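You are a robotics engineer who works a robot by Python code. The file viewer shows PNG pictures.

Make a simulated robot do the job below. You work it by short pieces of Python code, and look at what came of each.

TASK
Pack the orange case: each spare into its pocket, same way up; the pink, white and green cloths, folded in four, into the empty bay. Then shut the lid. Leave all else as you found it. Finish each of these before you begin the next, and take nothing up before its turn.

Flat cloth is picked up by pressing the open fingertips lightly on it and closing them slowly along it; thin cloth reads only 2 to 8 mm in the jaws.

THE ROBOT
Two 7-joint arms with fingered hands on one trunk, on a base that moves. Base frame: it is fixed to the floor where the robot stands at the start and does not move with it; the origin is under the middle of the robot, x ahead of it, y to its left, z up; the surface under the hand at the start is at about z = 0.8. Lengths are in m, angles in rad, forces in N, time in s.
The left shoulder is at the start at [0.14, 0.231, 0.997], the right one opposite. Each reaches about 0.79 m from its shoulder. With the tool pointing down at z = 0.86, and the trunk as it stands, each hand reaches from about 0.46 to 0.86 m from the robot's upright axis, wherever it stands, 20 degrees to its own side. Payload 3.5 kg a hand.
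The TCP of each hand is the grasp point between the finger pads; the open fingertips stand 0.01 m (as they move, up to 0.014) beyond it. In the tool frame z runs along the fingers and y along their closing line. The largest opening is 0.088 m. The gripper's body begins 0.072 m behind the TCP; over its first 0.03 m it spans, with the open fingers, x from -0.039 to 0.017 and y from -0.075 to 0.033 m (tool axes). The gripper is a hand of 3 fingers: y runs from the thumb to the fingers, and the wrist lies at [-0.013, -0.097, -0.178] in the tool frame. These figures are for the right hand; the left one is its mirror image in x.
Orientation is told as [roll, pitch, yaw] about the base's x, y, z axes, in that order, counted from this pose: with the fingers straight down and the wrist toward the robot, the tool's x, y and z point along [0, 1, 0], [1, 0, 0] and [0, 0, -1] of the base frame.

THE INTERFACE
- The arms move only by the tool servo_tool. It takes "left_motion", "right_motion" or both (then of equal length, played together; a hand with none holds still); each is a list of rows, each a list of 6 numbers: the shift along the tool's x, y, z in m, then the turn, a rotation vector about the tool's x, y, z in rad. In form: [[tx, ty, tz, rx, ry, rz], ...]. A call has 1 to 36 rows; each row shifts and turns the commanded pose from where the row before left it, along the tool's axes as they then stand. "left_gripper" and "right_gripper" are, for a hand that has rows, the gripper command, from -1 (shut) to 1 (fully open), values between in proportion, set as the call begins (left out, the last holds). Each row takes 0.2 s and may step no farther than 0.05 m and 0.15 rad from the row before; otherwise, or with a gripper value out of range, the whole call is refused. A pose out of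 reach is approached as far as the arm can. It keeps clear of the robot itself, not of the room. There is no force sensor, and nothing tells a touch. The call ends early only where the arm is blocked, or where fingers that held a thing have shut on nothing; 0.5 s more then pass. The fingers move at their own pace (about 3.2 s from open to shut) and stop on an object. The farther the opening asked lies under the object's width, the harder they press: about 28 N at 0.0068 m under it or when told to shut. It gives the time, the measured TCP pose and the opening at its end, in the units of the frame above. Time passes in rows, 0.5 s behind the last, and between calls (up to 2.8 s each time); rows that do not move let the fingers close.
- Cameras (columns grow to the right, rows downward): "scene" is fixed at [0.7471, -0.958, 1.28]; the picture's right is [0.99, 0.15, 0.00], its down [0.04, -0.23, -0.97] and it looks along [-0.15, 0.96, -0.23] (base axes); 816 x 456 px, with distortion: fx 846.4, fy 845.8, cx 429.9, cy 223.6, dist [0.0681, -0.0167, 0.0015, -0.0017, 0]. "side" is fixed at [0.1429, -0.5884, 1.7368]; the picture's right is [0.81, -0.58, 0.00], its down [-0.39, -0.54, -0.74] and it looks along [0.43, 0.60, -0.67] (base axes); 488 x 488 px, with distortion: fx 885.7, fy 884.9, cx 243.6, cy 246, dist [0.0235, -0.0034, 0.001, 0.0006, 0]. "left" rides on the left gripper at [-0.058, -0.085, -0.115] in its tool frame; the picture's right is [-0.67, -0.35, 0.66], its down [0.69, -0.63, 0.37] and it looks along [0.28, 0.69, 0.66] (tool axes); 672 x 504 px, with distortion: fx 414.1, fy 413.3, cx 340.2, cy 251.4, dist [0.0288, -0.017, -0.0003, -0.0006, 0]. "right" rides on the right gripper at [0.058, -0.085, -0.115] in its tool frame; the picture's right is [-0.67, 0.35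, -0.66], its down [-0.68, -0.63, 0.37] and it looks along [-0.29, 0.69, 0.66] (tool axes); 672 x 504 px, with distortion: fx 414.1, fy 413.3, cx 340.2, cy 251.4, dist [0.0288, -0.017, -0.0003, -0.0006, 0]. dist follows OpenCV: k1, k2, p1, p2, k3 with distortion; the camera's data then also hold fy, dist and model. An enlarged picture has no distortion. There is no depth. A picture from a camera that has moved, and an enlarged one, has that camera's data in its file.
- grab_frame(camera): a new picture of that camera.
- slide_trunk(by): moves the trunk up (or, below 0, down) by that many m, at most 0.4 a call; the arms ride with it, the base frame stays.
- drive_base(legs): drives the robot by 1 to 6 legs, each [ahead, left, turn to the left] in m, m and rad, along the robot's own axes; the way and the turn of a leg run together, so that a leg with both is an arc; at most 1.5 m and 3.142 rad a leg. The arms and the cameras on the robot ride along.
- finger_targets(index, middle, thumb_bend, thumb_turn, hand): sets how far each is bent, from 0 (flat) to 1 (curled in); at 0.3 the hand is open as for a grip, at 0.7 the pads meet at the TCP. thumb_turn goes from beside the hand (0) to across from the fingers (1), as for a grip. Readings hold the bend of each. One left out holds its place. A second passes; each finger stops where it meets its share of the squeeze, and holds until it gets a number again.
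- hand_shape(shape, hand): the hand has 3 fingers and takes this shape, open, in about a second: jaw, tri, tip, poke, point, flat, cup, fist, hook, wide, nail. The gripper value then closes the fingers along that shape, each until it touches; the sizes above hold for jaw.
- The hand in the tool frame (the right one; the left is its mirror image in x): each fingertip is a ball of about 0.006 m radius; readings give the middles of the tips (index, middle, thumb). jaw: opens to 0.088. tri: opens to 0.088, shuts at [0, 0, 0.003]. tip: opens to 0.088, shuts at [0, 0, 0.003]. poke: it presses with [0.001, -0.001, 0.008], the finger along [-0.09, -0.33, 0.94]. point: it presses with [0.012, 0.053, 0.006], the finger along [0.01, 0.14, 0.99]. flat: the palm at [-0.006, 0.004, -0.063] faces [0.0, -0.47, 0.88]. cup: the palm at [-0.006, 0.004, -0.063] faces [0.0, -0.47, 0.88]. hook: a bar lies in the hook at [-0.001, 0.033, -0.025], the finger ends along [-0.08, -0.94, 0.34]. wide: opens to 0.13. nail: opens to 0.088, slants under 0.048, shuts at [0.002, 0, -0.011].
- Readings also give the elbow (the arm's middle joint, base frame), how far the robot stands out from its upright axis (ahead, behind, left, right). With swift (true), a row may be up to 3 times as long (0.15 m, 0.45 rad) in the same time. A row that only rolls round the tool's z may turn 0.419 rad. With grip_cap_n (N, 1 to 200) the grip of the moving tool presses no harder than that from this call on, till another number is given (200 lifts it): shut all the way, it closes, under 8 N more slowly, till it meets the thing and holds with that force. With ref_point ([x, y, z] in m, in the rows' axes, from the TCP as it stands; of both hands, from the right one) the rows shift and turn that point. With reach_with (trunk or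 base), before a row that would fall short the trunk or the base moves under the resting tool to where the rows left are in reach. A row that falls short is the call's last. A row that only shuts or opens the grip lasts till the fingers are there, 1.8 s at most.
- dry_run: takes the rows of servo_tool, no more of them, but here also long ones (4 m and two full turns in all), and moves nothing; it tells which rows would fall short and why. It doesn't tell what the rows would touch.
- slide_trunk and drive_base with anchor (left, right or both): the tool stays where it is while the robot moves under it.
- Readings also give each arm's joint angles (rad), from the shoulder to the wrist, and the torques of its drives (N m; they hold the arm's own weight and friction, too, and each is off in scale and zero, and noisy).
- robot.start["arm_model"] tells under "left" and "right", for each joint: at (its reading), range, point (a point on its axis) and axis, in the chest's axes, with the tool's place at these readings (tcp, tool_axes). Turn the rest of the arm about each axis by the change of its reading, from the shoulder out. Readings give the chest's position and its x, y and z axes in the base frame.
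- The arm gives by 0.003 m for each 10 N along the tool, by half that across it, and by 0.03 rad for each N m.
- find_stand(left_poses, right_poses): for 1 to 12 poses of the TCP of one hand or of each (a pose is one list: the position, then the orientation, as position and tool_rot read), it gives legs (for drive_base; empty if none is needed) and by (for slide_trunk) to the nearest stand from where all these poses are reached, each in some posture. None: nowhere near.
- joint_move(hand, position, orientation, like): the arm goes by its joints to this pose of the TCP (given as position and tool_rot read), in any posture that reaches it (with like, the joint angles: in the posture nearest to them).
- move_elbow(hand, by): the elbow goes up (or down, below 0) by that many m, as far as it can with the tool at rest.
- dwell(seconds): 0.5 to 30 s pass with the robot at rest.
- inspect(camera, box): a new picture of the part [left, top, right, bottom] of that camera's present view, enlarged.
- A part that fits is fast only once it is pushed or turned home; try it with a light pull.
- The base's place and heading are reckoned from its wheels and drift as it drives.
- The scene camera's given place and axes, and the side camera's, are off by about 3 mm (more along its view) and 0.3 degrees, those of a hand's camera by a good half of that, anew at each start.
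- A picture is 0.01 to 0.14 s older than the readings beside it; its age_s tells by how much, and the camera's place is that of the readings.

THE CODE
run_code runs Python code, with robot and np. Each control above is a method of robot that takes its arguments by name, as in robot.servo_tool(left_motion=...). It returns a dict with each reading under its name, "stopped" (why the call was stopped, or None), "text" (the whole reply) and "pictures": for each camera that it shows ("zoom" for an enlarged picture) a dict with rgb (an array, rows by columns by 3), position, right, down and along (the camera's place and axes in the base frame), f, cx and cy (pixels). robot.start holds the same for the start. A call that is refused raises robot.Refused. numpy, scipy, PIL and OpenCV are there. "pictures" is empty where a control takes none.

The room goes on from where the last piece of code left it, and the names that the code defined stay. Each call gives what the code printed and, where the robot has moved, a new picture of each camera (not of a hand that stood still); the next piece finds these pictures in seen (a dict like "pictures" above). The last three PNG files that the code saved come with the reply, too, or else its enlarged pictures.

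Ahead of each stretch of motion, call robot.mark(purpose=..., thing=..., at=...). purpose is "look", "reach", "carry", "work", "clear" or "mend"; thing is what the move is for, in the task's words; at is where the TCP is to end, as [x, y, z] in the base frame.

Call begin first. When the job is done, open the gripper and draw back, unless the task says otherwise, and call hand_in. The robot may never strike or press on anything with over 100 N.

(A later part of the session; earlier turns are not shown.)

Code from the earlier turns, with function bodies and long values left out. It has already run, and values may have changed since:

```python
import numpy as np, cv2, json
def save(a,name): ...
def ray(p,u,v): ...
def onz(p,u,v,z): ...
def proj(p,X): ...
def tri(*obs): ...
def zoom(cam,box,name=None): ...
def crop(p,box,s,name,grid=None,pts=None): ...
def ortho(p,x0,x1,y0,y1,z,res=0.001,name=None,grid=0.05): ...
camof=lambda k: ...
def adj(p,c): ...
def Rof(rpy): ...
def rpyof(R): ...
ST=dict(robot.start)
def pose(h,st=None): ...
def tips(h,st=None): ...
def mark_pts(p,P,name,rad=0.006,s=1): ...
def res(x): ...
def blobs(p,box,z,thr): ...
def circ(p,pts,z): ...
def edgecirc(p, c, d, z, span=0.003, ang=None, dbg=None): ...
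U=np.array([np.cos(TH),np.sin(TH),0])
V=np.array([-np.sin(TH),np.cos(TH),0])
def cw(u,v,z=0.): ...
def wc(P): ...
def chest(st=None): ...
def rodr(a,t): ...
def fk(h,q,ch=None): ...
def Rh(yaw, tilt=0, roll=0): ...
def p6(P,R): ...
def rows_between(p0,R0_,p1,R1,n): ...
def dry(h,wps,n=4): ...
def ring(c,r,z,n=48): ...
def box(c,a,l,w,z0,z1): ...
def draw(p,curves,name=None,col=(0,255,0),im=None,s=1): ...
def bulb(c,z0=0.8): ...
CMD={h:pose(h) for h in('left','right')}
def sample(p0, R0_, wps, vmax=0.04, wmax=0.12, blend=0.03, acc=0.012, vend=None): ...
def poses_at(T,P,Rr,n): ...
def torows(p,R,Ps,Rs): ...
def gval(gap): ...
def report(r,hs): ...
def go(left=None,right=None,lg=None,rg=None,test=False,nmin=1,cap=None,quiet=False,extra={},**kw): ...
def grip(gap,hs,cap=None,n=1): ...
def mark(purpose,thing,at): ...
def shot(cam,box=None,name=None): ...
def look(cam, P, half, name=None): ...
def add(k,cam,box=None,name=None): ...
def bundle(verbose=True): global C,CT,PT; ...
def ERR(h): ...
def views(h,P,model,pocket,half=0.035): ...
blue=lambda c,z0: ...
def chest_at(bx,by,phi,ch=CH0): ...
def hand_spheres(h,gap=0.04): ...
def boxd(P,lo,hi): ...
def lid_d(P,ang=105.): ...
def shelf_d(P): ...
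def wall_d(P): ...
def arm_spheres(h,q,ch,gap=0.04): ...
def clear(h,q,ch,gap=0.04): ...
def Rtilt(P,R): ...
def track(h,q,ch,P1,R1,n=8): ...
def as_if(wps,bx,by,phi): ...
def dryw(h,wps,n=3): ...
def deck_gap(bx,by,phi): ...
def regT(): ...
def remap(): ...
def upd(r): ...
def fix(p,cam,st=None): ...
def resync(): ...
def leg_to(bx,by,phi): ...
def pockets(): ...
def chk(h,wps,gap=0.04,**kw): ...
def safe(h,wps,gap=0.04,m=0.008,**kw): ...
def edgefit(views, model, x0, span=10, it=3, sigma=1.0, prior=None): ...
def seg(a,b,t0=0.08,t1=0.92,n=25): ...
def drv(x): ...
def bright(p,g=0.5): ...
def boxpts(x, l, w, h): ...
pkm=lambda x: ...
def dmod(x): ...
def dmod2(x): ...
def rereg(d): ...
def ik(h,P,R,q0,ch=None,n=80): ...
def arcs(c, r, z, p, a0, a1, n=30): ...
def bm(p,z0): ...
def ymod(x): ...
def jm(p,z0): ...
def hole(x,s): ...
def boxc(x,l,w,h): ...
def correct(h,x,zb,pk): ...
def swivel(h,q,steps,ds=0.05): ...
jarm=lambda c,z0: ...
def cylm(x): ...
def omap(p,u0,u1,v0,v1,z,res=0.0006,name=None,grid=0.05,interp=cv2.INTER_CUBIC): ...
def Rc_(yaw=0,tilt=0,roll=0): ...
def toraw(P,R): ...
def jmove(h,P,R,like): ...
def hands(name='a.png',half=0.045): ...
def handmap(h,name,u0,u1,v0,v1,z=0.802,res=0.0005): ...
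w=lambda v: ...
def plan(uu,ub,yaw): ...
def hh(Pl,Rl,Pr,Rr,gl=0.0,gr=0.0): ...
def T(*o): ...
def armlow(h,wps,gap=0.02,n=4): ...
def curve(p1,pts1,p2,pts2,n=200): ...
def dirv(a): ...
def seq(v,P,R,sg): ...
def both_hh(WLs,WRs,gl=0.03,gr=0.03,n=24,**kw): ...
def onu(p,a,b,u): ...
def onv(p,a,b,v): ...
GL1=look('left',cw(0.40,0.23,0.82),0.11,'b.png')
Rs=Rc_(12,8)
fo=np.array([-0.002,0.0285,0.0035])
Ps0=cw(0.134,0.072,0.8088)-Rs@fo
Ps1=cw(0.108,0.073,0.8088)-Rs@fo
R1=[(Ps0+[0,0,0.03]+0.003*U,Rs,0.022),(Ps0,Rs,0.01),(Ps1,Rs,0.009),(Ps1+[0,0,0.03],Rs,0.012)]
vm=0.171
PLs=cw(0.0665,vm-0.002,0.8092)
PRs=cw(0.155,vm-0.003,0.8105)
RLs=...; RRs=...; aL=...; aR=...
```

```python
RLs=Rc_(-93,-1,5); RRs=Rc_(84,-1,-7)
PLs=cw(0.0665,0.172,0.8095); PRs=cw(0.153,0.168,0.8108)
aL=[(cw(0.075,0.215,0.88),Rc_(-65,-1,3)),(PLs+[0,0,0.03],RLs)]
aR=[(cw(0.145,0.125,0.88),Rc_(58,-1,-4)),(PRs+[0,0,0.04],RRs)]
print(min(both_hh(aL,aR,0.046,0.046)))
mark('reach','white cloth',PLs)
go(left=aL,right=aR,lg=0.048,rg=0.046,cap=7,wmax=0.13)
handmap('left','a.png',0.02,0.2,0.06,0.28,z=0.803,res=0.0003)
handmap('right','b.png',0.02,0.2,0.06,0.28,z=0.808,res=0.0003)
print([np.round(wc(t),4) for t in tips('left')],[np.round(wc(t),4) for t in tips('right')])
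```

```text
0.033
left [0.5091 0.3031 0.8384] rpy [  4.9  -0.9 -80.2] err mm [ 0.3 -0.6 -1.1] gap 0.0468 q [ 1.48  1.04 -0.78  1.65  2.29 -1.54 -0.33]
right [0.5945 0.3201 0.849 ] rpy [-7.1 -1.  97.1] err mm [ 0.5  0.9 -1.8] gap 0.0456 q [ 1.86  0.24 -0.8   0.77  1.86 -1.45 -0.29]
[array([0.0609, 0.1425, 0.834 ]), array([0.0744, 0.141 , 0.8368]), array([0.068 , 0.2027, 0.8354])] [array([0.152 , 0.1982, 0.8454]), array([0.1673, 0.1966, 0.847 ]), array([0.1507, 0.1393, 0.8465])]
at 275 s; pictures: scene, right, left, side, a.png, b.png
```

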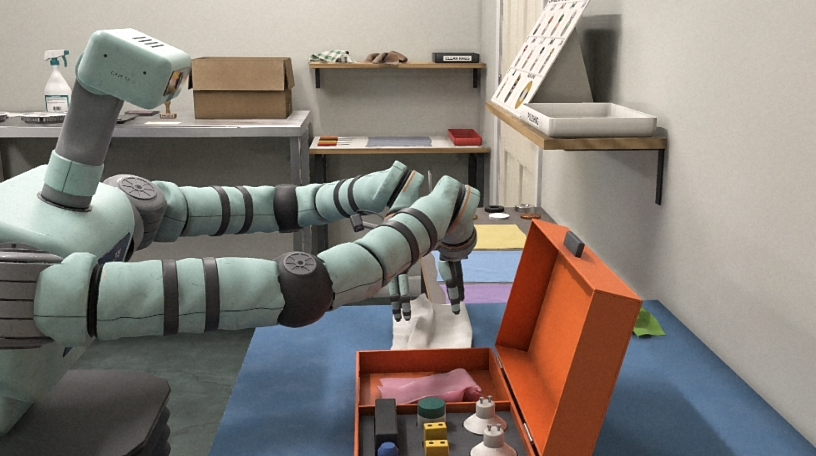

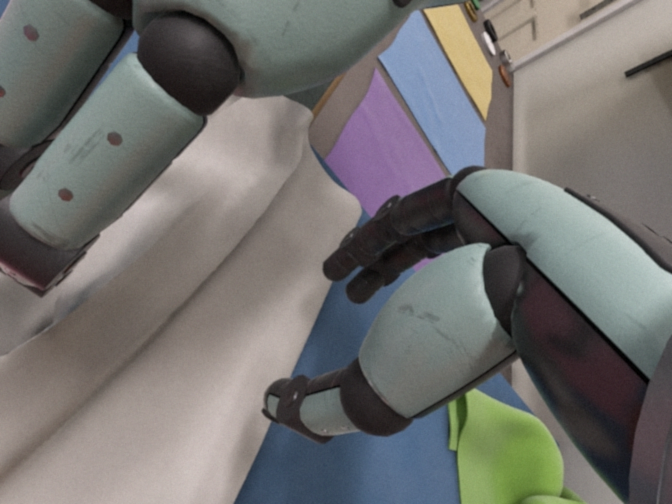

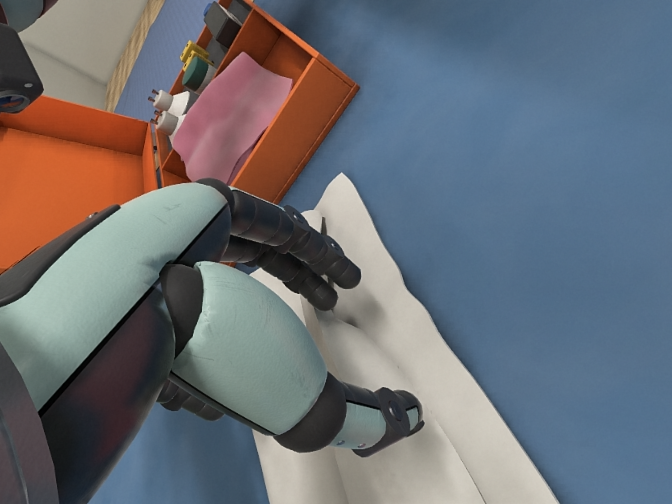

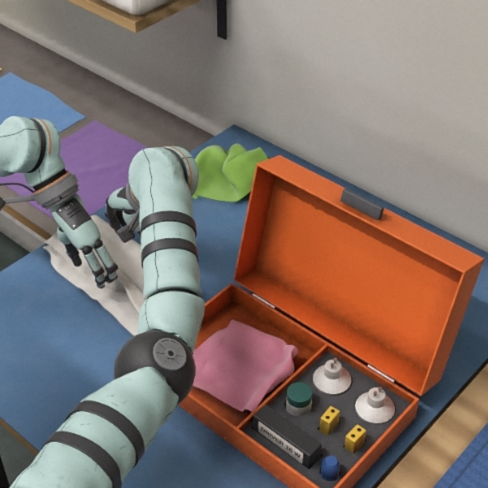

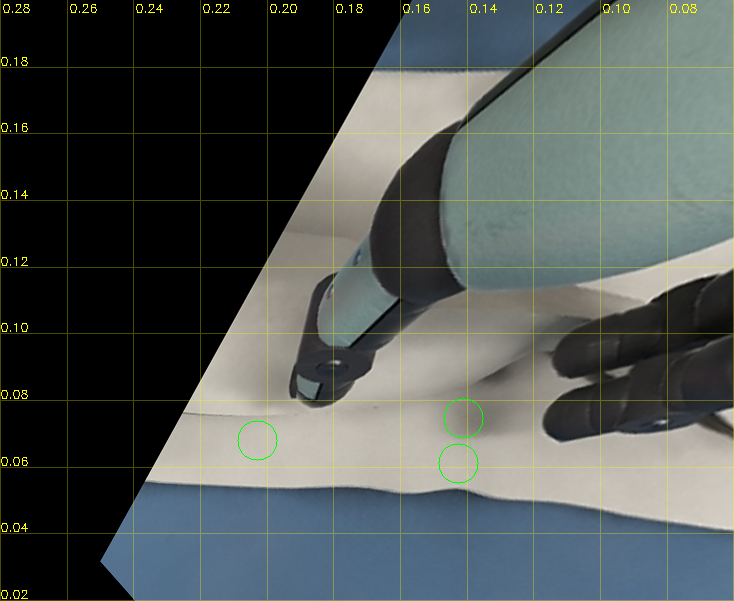

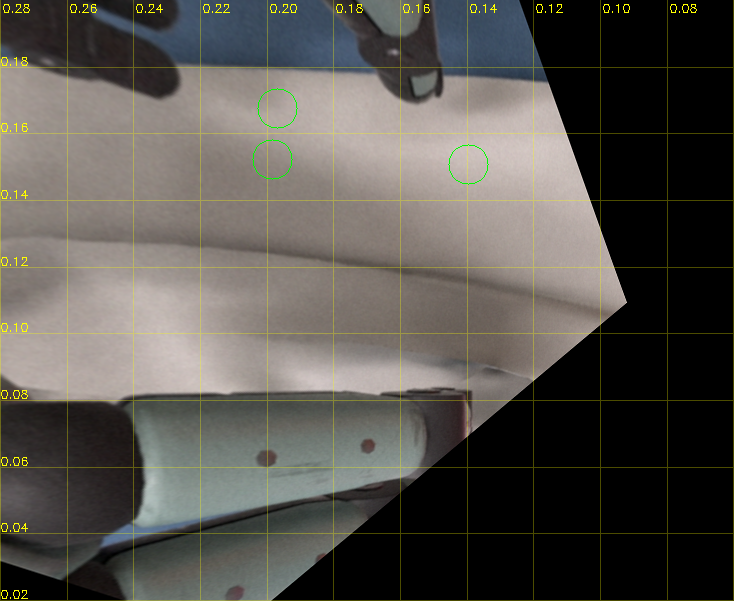

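```python
RLs=Rc_(-93,-1.8,3)
PLs=cw(0.0668,0.172,0.8104); PRs=cw(0.156,0.168,0.8118)
mark('reach','white cloth',PLs)
go(left=[(PLs,RLs,0.009)],right=[(PRs,RRs,0.011)],acc=0.006)
print(ERR('left'),ERR('right'))
try:
    go(left=[(PLs,RLs)],right=[(PRs,RRs)],lg=0,rg=0,cap=10,nmin=1)
except RuntimeError as e: print(e)
print(ST['left_fingertips'],ST['right_fingertips'],ST['time_s'])
look('left',PLs,0.055,'a.png'); look('right',PRs,0.055,'b.png'); look('side',cw(0.1,0.165,0.82),0.14,'c.png')
```

```text
left [0.5093 0.3028 0.811 ] rpy [  2.8  -1.9 -80.1] err mm [ 0.2 -0.9  0.6] gap 0.0471 q [ 1.42  1.01 -0.78  1.61  2.28 -1.52 -0.37]
right [0.5976 0.3205 0.8112] rpy [-7.1 -1.  97. ] err mm [ 0.7  0.6 -0.6] gap 0.0459 q [ 1.8   0.22 -0.8   0.74  1.81 -1.39 -0.35]
[ 0.00023752 -0.00093863  0.0006    ] [ 0.0007239   0.00059322 -0.0006    ]
left [0.509  0.3036 0.8104] rpy [  2.9  -1.8 -80.1] err mm [-0.1 -0.1  0. ] gap 0.0 q [ 1.42  1.02 -0.78  1.62  2.28 -1.52 -0.37]
right [0.5982 0.3201 0.8119] rpy [-7.1 -1.  97. ] err mm [1.3 0.2 0.1] gap 0.0 q [ 1.8   0.22 -0.8   0.74  1.81 -1.39 -0.35]
[[-0.0055, -0.0043, 0.0012], [0.0094, -0.0055, 0.0024], [0.0005, -0.0147, 0.0019]] [[0.0085, 0.0009, 0.0033], [-0.0085, 0.0012, 0.005], [-0.0009, -0.0083, 0.003]] 279.4
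at 279 s; pictures: scene, right, left, side, a.png, b.png, c.png
```

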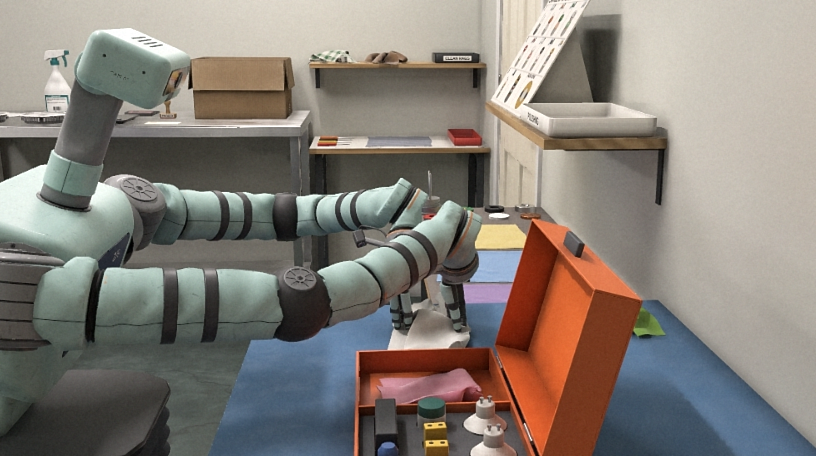

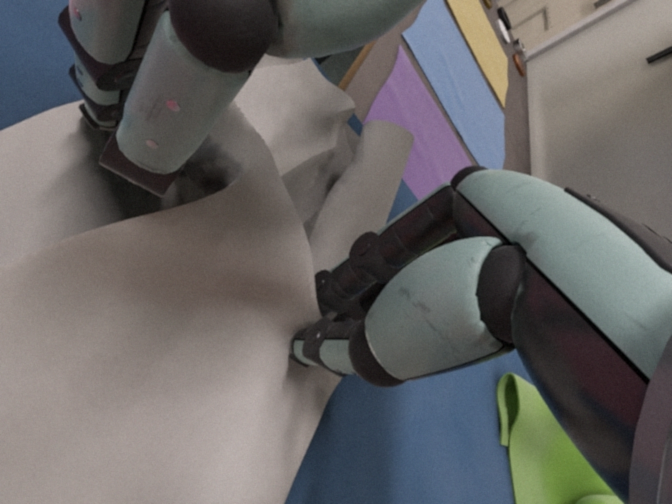

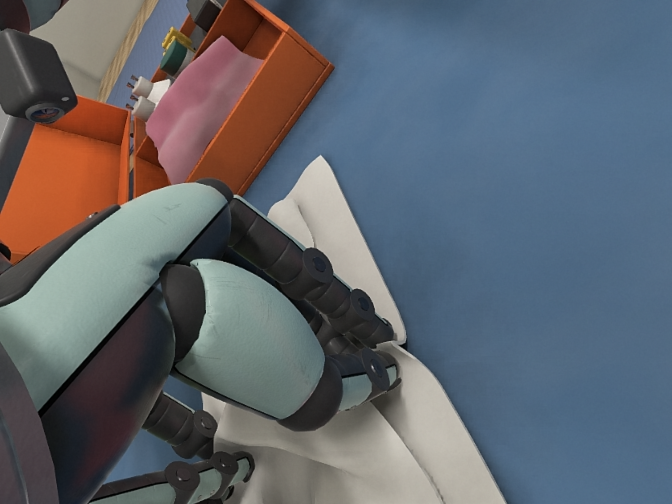

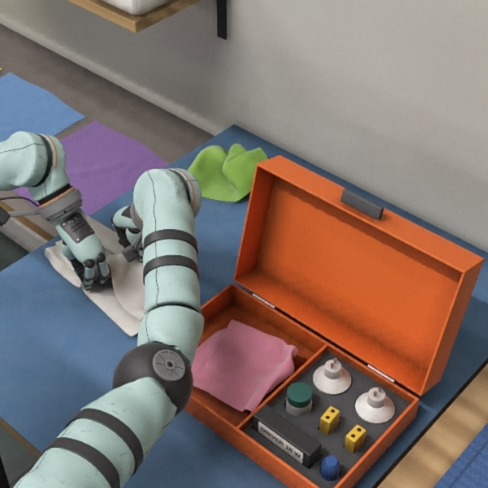

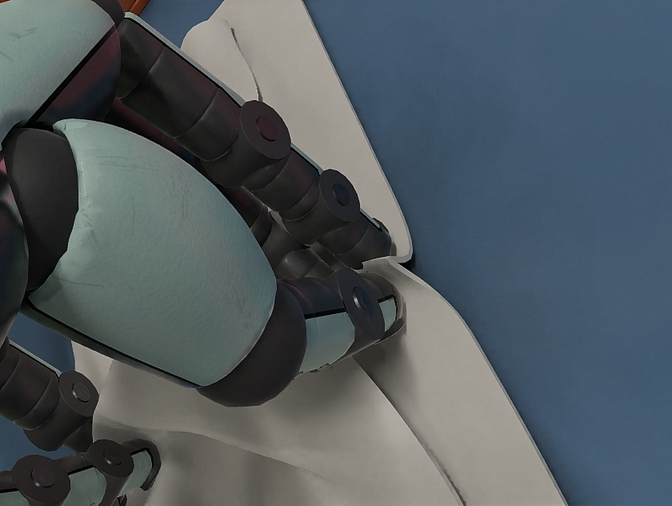

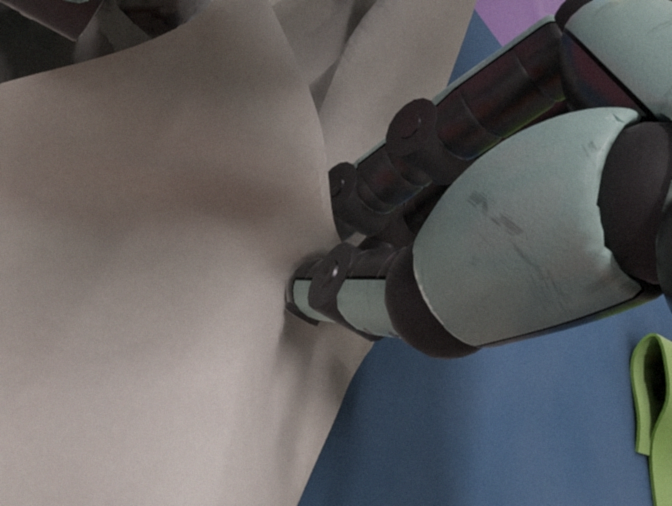

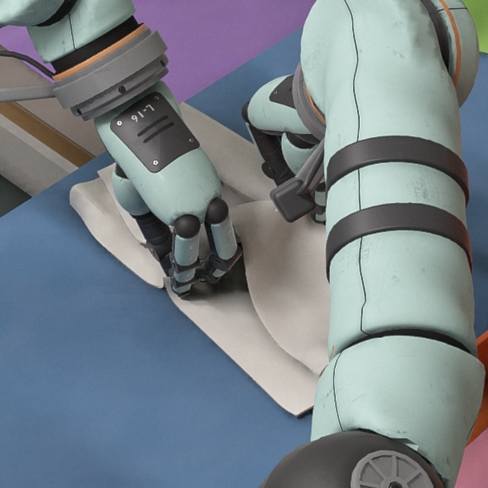

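```python
L1=[(cw(0.0665,0.167,0.86),RLs,0.011),(cw(0.045,0.145,0.965),Rc_(-92,0,3),0.02)]
R1=[(cw(0.155,0.171,0.862),RRs,0.011),(cw(0.134,0.159,0.967),Rc_(86,-4,-3),0.02)]
assert 'every row is in reach' in go(left=L1,right=R1,test=True)['text']
print(min(both_hh([w[:2] for w in L1],[w[:2] for w in R1],0,0)))
mark('work','white cloth',L1[-1][0])
go(left=L1,right=R1,cap=7,blend=0.02,acc=0.006)
p2=look('side',cw(0.09,0.15,0.90),0.13,'a.png')
p3=look('scene',cw(0.09,0.15,0.90),0.13,'b.png')
```

```text
11 rows: every row is in reach
0.032
left [0.4941 0.272  0.9645] rpy [  2.9  -0.1 -79. ] err mm [ 0.2 -0.5 -0.5] gap 0.0 q [ 1.81  1.05 -0.84  1.6   2.52 -1.72 -0.06]
right [0.5779 0.3055 0.965 ] rpy [-3.  -3.9 99.1] err mm [ 0.4 -0.7 -2. ] gap 0.0 q [ 2.03  0.28 -0.66  0.7   2.06 -1.72 -0.16]
at 284 s; pictures: scene, right, left, side, a.png, b.png
```

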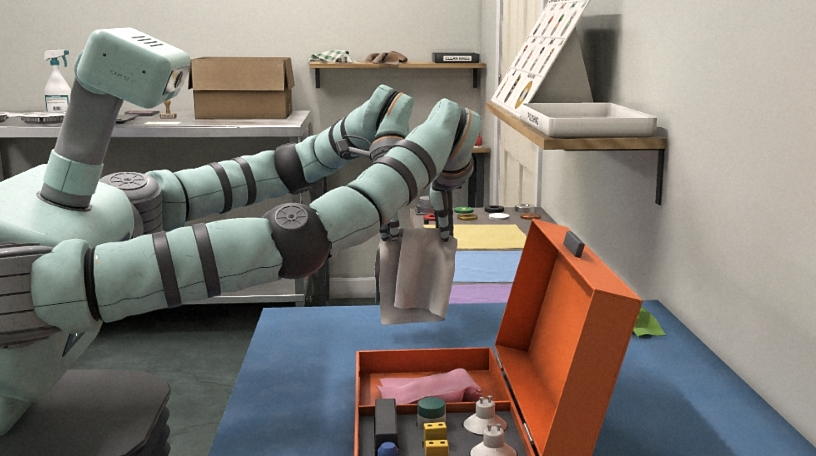

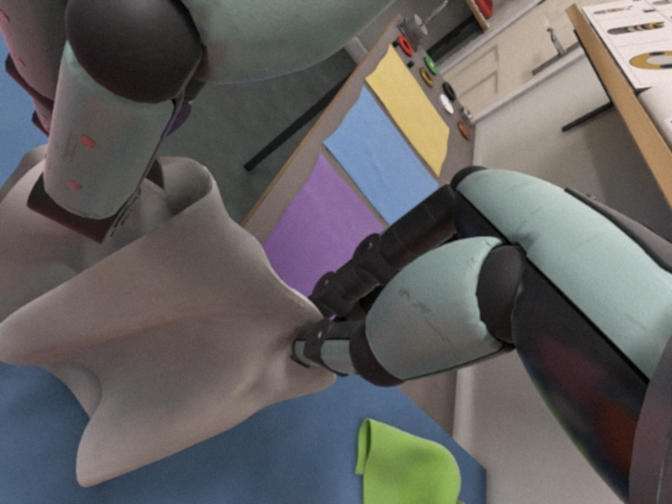

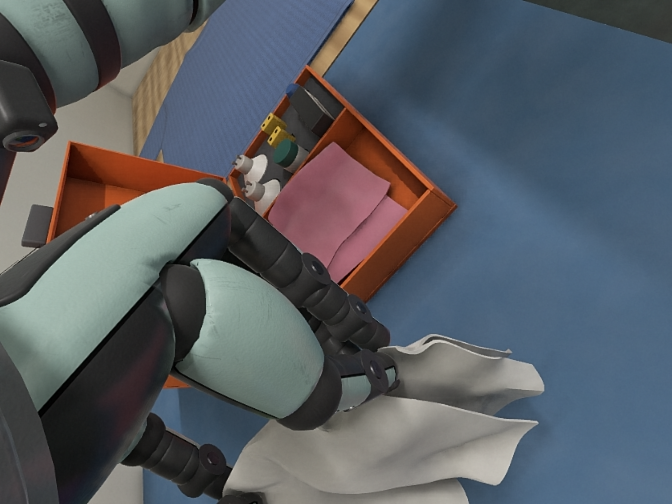

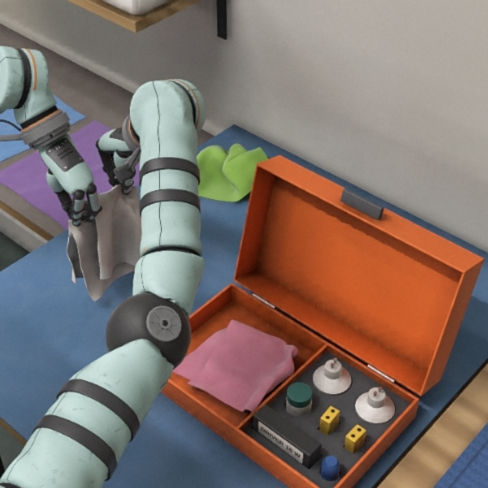

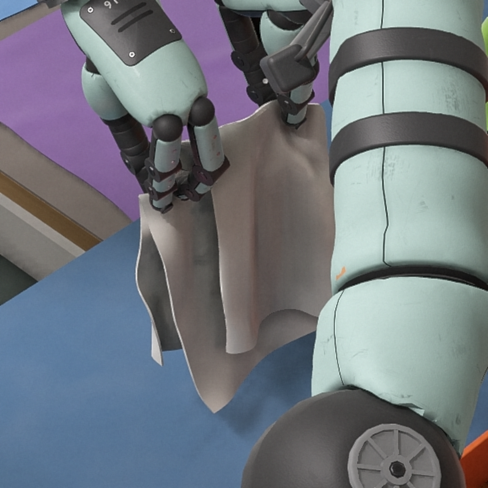

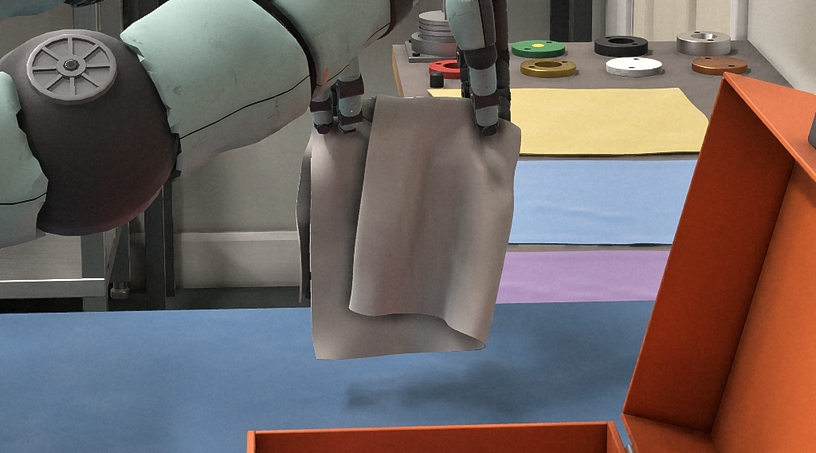

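```python
pL=seen['left']; pR=seen['right']
print('botR',T((p3,316,359),(p2,214,412)),'topR',T((p3,350,308),(p2,227,352)),'botL',T((p3,302,302),(p2,160,365)))
print('botL2',T((pL,544,390),(p2,160,365)),'topL',onu(pL,538,422,0.055))
print('loop foot',T((p3,485,347),(pR,85,486)), onv(p3,520,130,0.155))
```

```text
botR (array([0.0357, 0.1256, 0.8311]), array([0.0005, 0.0005])) topR (array([0.055 , 0.1321, 0.8583]), array([0.0001, 0.0001])) botL (array([0.0277, 0.155 , 0.8545]), array([0.0007, 0.0007]))
botL2 (array([0.0315, 0.1598, 0.8485]), array([0.0009, 0.0009])) topL [0.055  0.1593 0.8111]
loop foot (array([0.1291, 0.1012, 0.8439]), array([0.0003, 0.0003])) [0.154 0.155 0.955]
at 284 s; pictures: none, as the robot has not moved
```

```python
pth=[(0.105,0.945,1,-6,0.02),(0.06,0.925,3,-9,0.018),(0.0,0.920,6,-12,0.018),(-0.04,0.908,8,-14,0.016),(-0.08,0.888,8,-13,0.014),(-0.116,0.867,6,-10,0.012),(-0.140,0.853,3,-6,0.01)]
WL_=[(cw(0.033,v-0.010,z),Rc_(-92,a,2),s) for v,z,a,b,s in pth]
WR_=[(cw(0.1225,v+0.004,z+0.003),Rc_(88,b,0),s) for v,z,a,b,s in pth]
chk('left',[w[:2] for w in WL_]); chk('right',[w[:2] for w in WR_]); armlow('right',WR_[-2:])
print(min(both_hh([w[:2] for w in WL_],[w[:2] for w in WR_],0,0)))
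assert 'every row is in reach' in go(left=WL_,right=WR_,test=True,blend=0.012)['text']
mark('carry','white cloth',WL_[-1][0])
go(left=WL_,right=WR_,cap=7,blend=0.015,acc=0.007)
print(np.round(wc(ST['left_elbow']),3),np.round(wc(ST['right_elbow']),3))
p2=look('side',cw(0.09,-0.08,0.84),0.14,'a.png')
p3=look('scene',cw(0.09,-0.08,0.85),0.14,'b.png')
```

```text
left lid (np.float64(0.142), 'sphere', 5, 'row', 9) shelf 0.240 lowest arm 0.911 ikerr 0.000 [ 1.87  0.15 -0.88  1.02  1.91 -1.56  0.03]
right lid (np.float64(0.053), 'sphere', 4, 'row', 9) shelf 0.221 lowest arm 0.860 ikerr 0.000 [ 1.4   0.83 -0.36  1.21  2.36 -2.04 -0.28]
[ 0.122 -0.112  0.87 ] arm low [ 0.118 -0.096  0.87 ] 0.862 | over spares (10, array([ 0.121, -0.158,  0.902]), np.float64(0.89))
[ 0.123 -0.136  0.856] arm low [ 0.118 -0.12   0.855] 0.847 | over spares (9, array([ 0.122, -0.161,  0.868]), np.float64(0.859))
0.033
22 rows: every row is in reach
left [ 0.5489 -0.0181  0.8524] rpy [  1.9   2.9 -79.1] err mm [ 0.3 -0.5 -0.6] gap 0.0 q [ 1.95  0.21 -1.05  1.04  2.02 -1.42 -0.01]
right [0.6329 0.0163 0.8546] rpy [  0.2  -5.9 101. ] err mm [ 0.3  0.1 -1.4] gap 0.0 q [ 1.44  0.9  -0.5   1.24  2.4  -1.91 -0.34]
[-0.085  0.193  0.989] [-0.126 -0.343  0.925]
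at 291 s; pictures: scene, right, left, side, a.png, b.png
```

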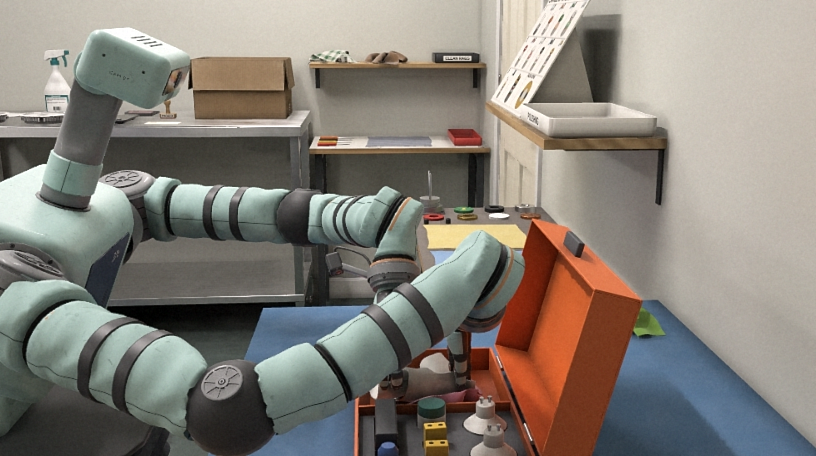

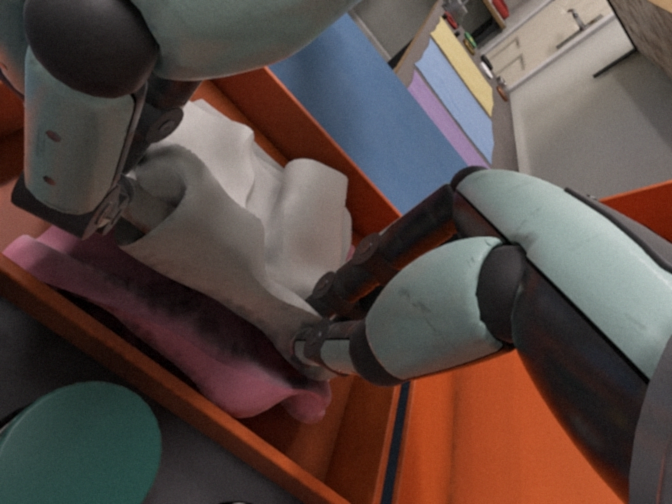

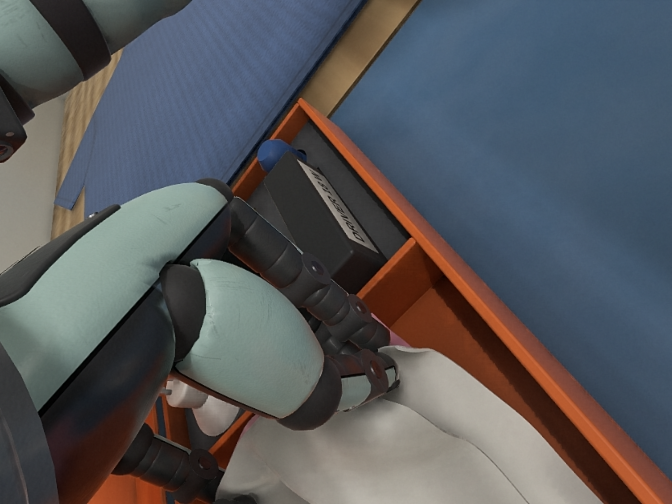

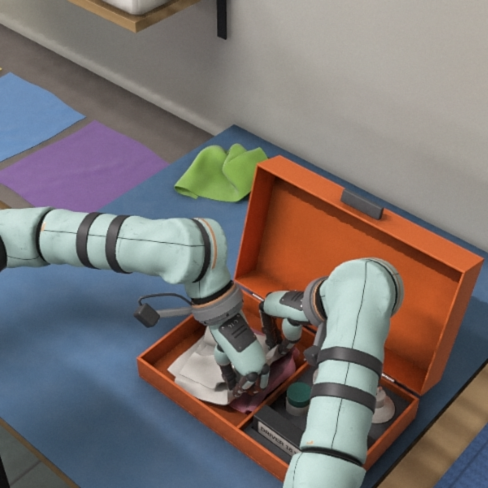

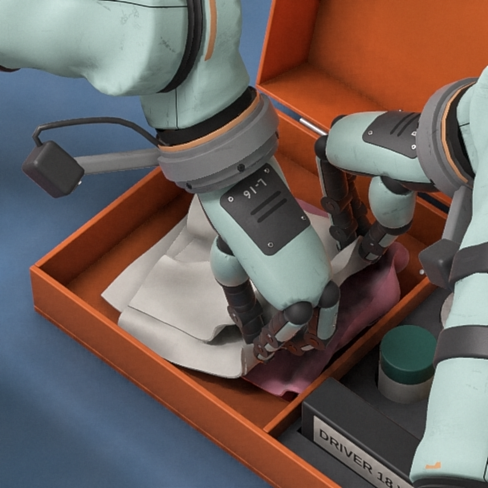

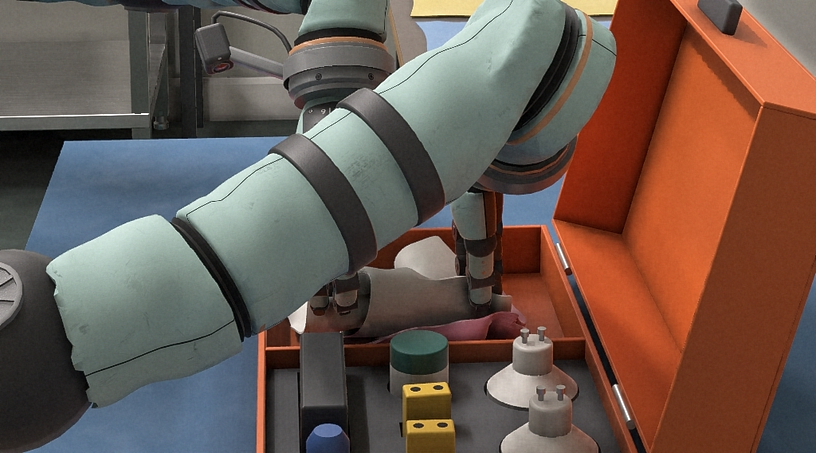

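```python
Pl,Rl=CMD['left']; Pr,Rr=CMD['right']
mark('clear','white cloth',Pl+[0,0,0.09])
go(left=[(Pl+0.007*V,Rl)],right=[(Pr+0.002*U,Rr)],lg=0.026,rg=0.03,cap=15,nmin=4)
L1=[(Pl+0.007*V+[0,0,0.045]-0.004*U,Rl,0.015),(cw(0.02,-0.03,0.95),Rc_(-72,-2),0.03),(cw(0.09,0.15,0.95),Rc_(-35,-6),0.035)]
R1=[(Pr+[0,0,0.045]+0.003*U,Rr,0.015),(cw(0.10,-0.13,0.95),Rc_(75,-6),0.02),(cw(0.03,-0.10,0.96),Rc_(40,-8),0.02)]
print(both_hh([w[:2] for w in L1],[w[:2] for w in R1],0.03,0.03)); chk('right',[w[:2] for w in R1])
assert 'every row is in reach' in go(left=L1,right=R1,test=True)['text']
assert min(both_hh(L1,R1,0.03,0.03))>0.02
go(left=L1,right=R1,blend=0.02)
p2=look('side',cw(0.09,-0.08,0.83),0.13,'a.png')
p3=look('scene',cw(0.09,-0.08,0.83),0.14,'b.png')
handmap('right','c.png',-0.02,0.21,-0.2,0.03,z=0.825,res=0.0004)
```

```text
left [ 0.5468 -0.0112  0.8521] rpy [  1.8   2.9 -79.1] err mm [-0.2 -0.4 -0.9] gap 0.0242 q [ 1.94  0.23 -1.05  1.08  2.02 -1.42  0.  ]
right [0.6347 0.0165 0.8551] rpy [  0.2  -5.9 101. ] err mm [ 0.1 -0.1 -0.9] gap 0.0279 q [ 1.44  0.9  -0.5   1.23  2.4  -1.91 -0.34]
[0.043, 0.042, 0.041, 0.043, 0.049, 0.048, 0.044, 0.041, 0.039, 0.042, 0.044, 0.049, 0.058, 0.066, 0.078, 0.092, 0.108, 0.125, 0.142, 0.158, 0.171, 0.181, 0.188, 0.193]
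right lid (np.float64(0.055), 'sphere', 4, 'row', 0) shelf 0.461 lowest arm 0.885 ikerr 0.000 [ 1.52  1.3  -0.56  2.07  1.94 -1.53  0.9 ]
18 rows: every row is in reach
left [0.537  0.2872 0.9486] rpy [ -0.1  -5.7 -22.1] err mm [ 0.4 -0.3 -1.4] gap 0.0242 q [ 1.89  1.19 -1.06  1.85  1.82 -1.35  0.95]
right [0.5341 0.0302 0.9585] rpy [ 0.1 -8.1 53.1] err mm [-0.3 -0.2 -1.5] gap 0.0279 q [ 1.52  1.3  -0.57  2.08  1.93 -1.52  0.9 ]
at 297 s; pictures: scene, right, left, side, a.png, b.png, c.png
```

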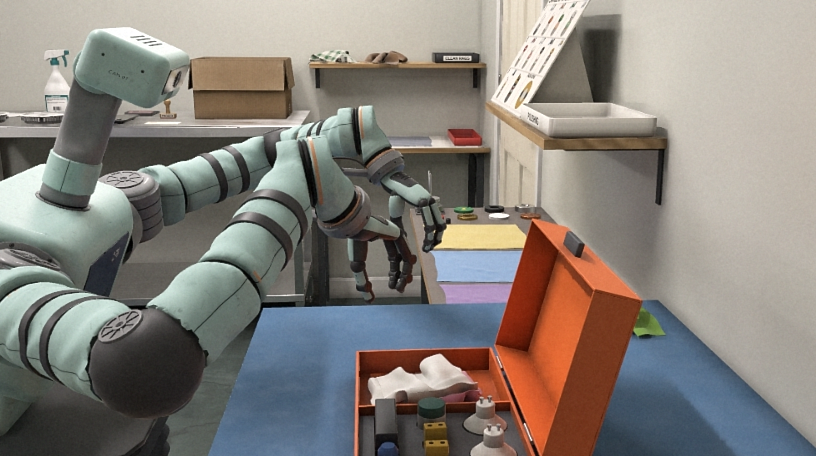

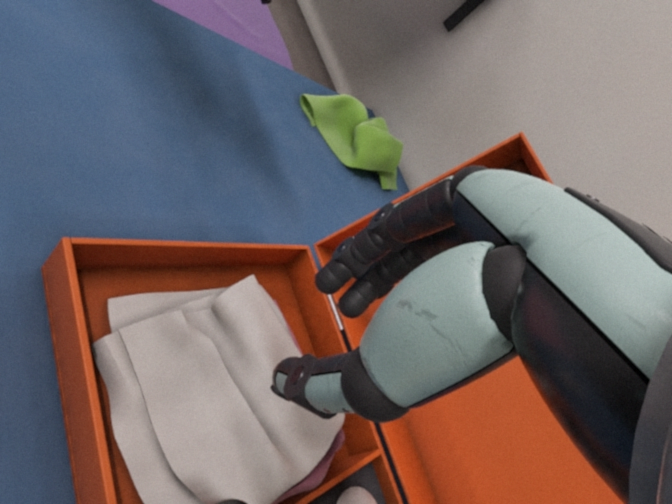

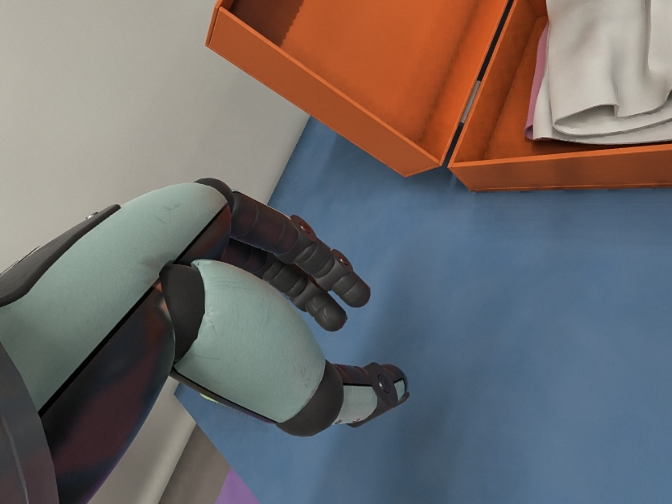

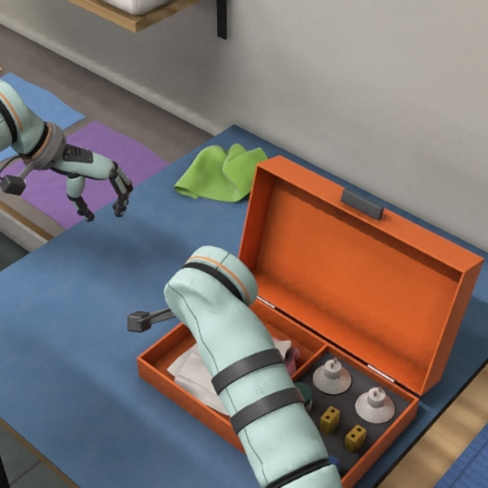

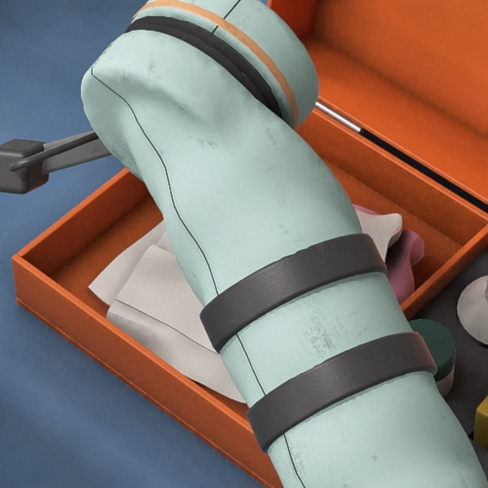

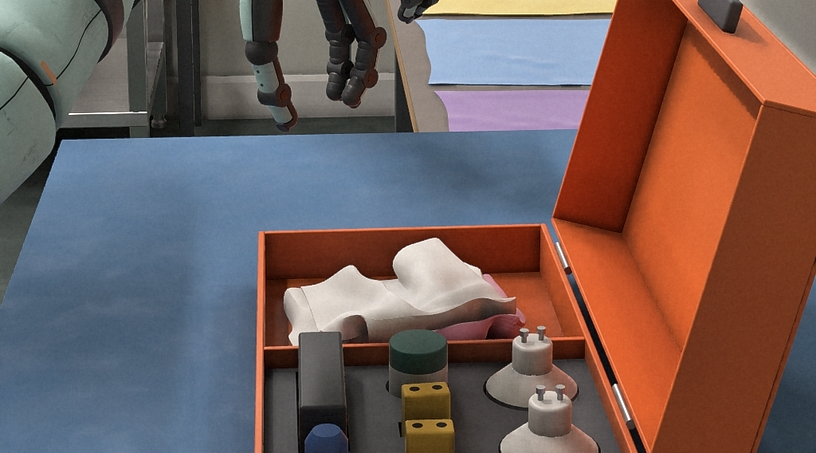

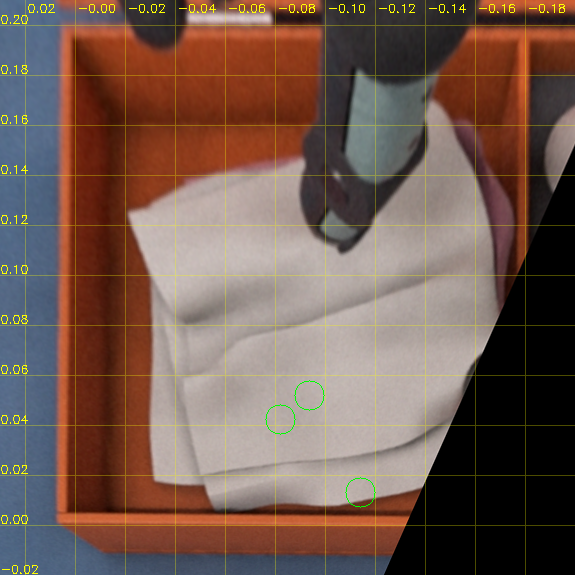

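```python
G2=look('side',cw(0.41,0.22,0.82),0.11,'a.png')
GR2=look('right',cw(0.41,0.21,0.82),0.11,'b.png')
GS2=shot('scene',[610,285,690,350],'c.png')
```

```text
at 297 s; pictures: a.png, b.png, c.png
```

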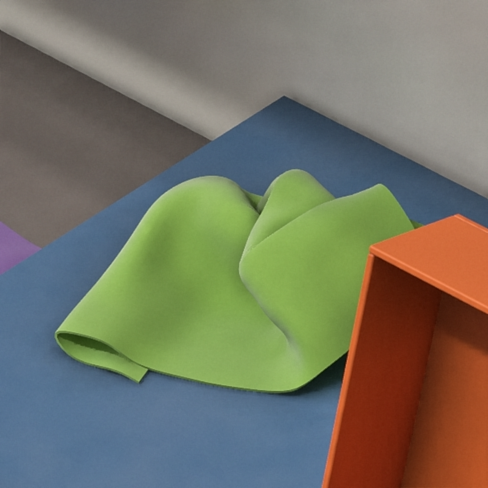

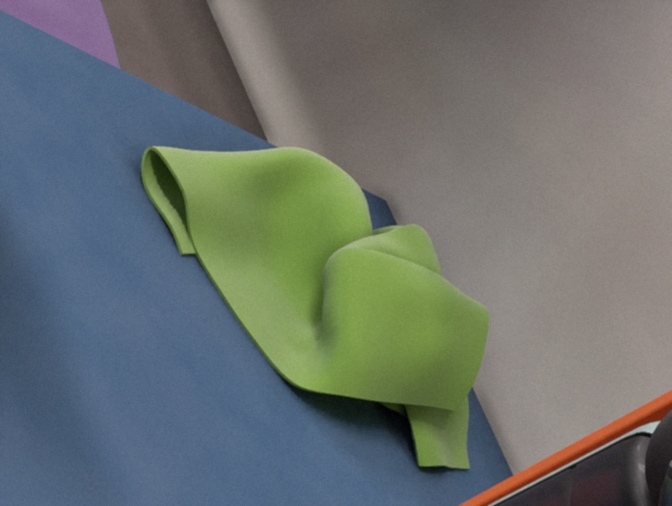

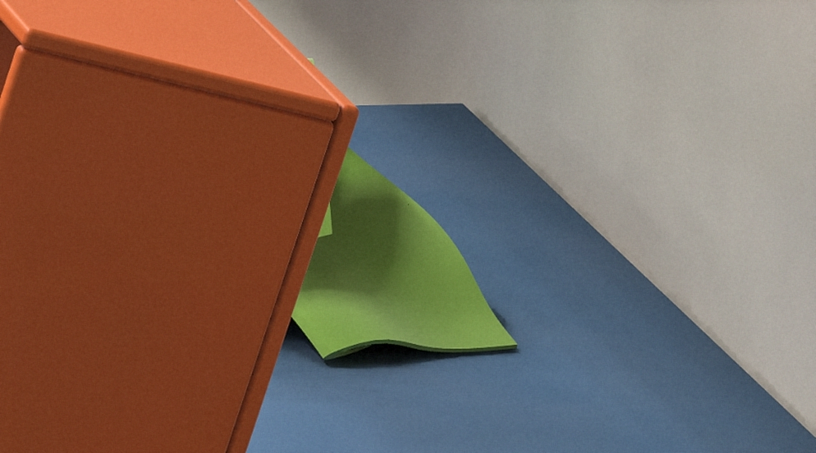

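```python
print('C2',T((GR2,455,410),(GS2,332,235)))
print('kink',T((GR2,488,310),(G2,381,185)),T((GR2,488,310),(GS2,312,60)))
print('C1',T((GR2,183,253),(G2,139,382)),T((GL1,489,307),(G2,139,382)))
print('loop',T((GR2,149,147),(G2,56,335)))
print('far',T((GR2,421,467),(GS2,325,360)),T((GR2,469,468),(GS2,517,348)))
print('edge')
E=curve(G2,[(100,341),(135,362),(180,377),(240,388),(285,391),(305,384),(325,367),(345,352)],GR2,[(152,148),(175,178),(188,215),(197,255),(230,305),(270,360),(295,386),(330,395),(380,402),(455,410)])
print(np.round(np.cumsum(np.linalg.norm(np.diff(E,axis=0),axis=1)),3))
print('ridge',T((GR2,335,255),(G2,243,262)),T((GR2,318,340),(G2,290,345)),T((GR2,290,150),(G2,205,178)))
```

```text
C2 (array([0.4397, 0.1292, 0.8269]), array([0.001, 0.001]))
kink (array([0.4435, 0.1642, 0.8589]), array([0.0042, 0.0042])) (array([0.4433, 0.1601, 0.8585]), array([0.0009, 0.0009]))
C1 (array([0.3243, 0.2024, 0.8008]), array([0.0027, 0.0027])) (array([0.3202, 0.2018, 0.8047]), array([0.0003, 0.0003]))
loop (array([0.3175, 0.2463, 0.8087]), array([0.0026, 0.0026]))
far (array([0.4347, 0.1141, 0.803 ]), array([0.0007, 0.0007])) (array([0.4814, 0.1207, 0.8021]), array([0.0007, 0.0007]))
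edge
(100, 341) [174. 176.] [0.3261 0.2311 0.8091] 0.0001
(135, 362) [189. 220.] [0.3275 0.211  0.807 ] 0.0001
(180, 377) [208. 272.] [0.3415 0.1973 0.7973] 0.0
(240, 388) [247. 329.] [0.3543 0.173  0.7962] 0.0001
(285, 391) [276. 366.] [0.3686 0.1596 0.7933] 0.0002
(305, 384) [287. 377.] [0.3839 0.1613 0.787 ] 0.0002
(325, 367) [293. 384.] [0.413  0.1746 0.7718] 0.0001
(345, 352) [305. 389.] [0.4344 0.1811 0.7644] 0.0
[0.02  0.042 0.07  0.089 0.106 0.141 0.165]
ridge (array([0.3925, 0.2016, 0.8277]), array([0.0033, 0.0033])) (array([0.3764, 0.1622, 0.8123]), array([0.0009, 0.0009])) (array([0.4597, 0.2994, 0.7951]), array([0.0059, 0.0059]))
at 297 s; pictures: none, as the robot has not moved
```

```python
b=cw(-0.442,0.051); phi=np.radians(13)
lg=leg_to(b[0],b[1],phi); print(lg,deck_gap(b[0],b[1],phi))
RG=Rc_(10,-1); PG=cw(0.3635,0.219,0.814)
ch=chest_at(b[0],b[1],phi); q=np.array(ST['left_joint angles'])
P0,R0=CMD['left']
for P1,R1_ in [(P0+0.075*U,R0),(PG+[0,0,0.06]-0.02*U,RG),(PG,RG),(cw(0.25,0.22,0.94),Rc_(0,-8)),(cw(0.10,0.20,0.86),Rc_(-5,-3)),(cw(0.08,0.17,0.82),Rc_(-5,-1))]:
    o=ik('left',P1,R1_,q,ch); q=o[0]; print(np.round(q,2),o[1:],clear('left',q,ch))
```

```text
[0.07546673446275683, -0.00021705463503814403, 0.004892802759262849] 0.034
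[ 1.88  1.19 -1.05  1.85  1.82 -1.35  0.95] (np.float64(2.6373906784782733e-09),) (np.float64(0.122), 2, np.float64(0.2))
[ 1.92  0.76 -1.25  0.97  1.55 -1.45  1.28] (np.float64(4.0351067114903005e-05),) (np.float64(0.119), 18, np.float64(0.09))
[ 1.84  0.66 -1.24  0.8   1.44 -1.3   1.19] (np.float64(3.448293113291188e-07),) (np.float64(0.12), 18, np.float64(0.102))
[ 1.93  1.12 -1.18  1.64  1.57 -1.55  1.47] (np.float64(1.669765376823767e-05),) (np.float64(0.164), 18, np.float64(0.103))
[ 1.83  1.31 -1.23  2.27  1.56 -1.62  1.87] (np.float64(1.040699860014469e-05),) (np.float64(0.192), 2, np.float64(0.251))
[ 1.8   1.19 -1.3   2.3   1.5  -1.68  2.03] (np.float64(1.6275624881157918e-09),) (np.float64(0.168), 2, np.float64(0.297))
at 297 s; pictures: none, as the robot has not moved
```

```python
mark('reach','green cloth',PG)
r=upd(robot.drive_base(legs=[[0.0755,0.0,0.0]])); print(r['stopped']); resync()
print(np.round(wc(pose('left')[0]),4),np.round(wc(pose('right')[0]),4),ST['robot x, y, heading'])
aL=[(cw(0.27,0.20,0.92),Rc_(-5,-5)),(PG+[0,0,0.06]-0.015*U,RG)]
assert 'every row is in reach' in go(left=aL+[(PG,RG)],test=True)['text']
go(left=aL,lg=0.046,cap=10)
print(np.round(wc(ST['left_elbow']),3))
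GL3=look('left',cw(0.38,0.20,0.82),0.09,'a.png')
handmap('left','b.png',0.29,0.47,0.1,0.31,z=0.805,res=0.0003)
G3=look('side',cw(0.38,0.21,0.84),0.11,'c.png')
```

```text
None
[0.1657 0.1492 0.9494] [ 0.1049 -0.1005  0.9592] [np.float64(0.04093385413883919), np.float64(0.0679797533937146), np.float64(0.223)]
11 rows: every row is in reach
left [0.7743 0.4124 0.8728] rpy [-0.3 -1.2 22.9] err mm [ 1.3 -0.5 -1.2] gap 0.0443 q [ 1.92  0.76 -1.24  0.95  1.53 -1.43  1.26]
[-0.007  0.355  1.021]
at 302 s; pictures: scene, right, left, side, a.png, b.png, c.png
```

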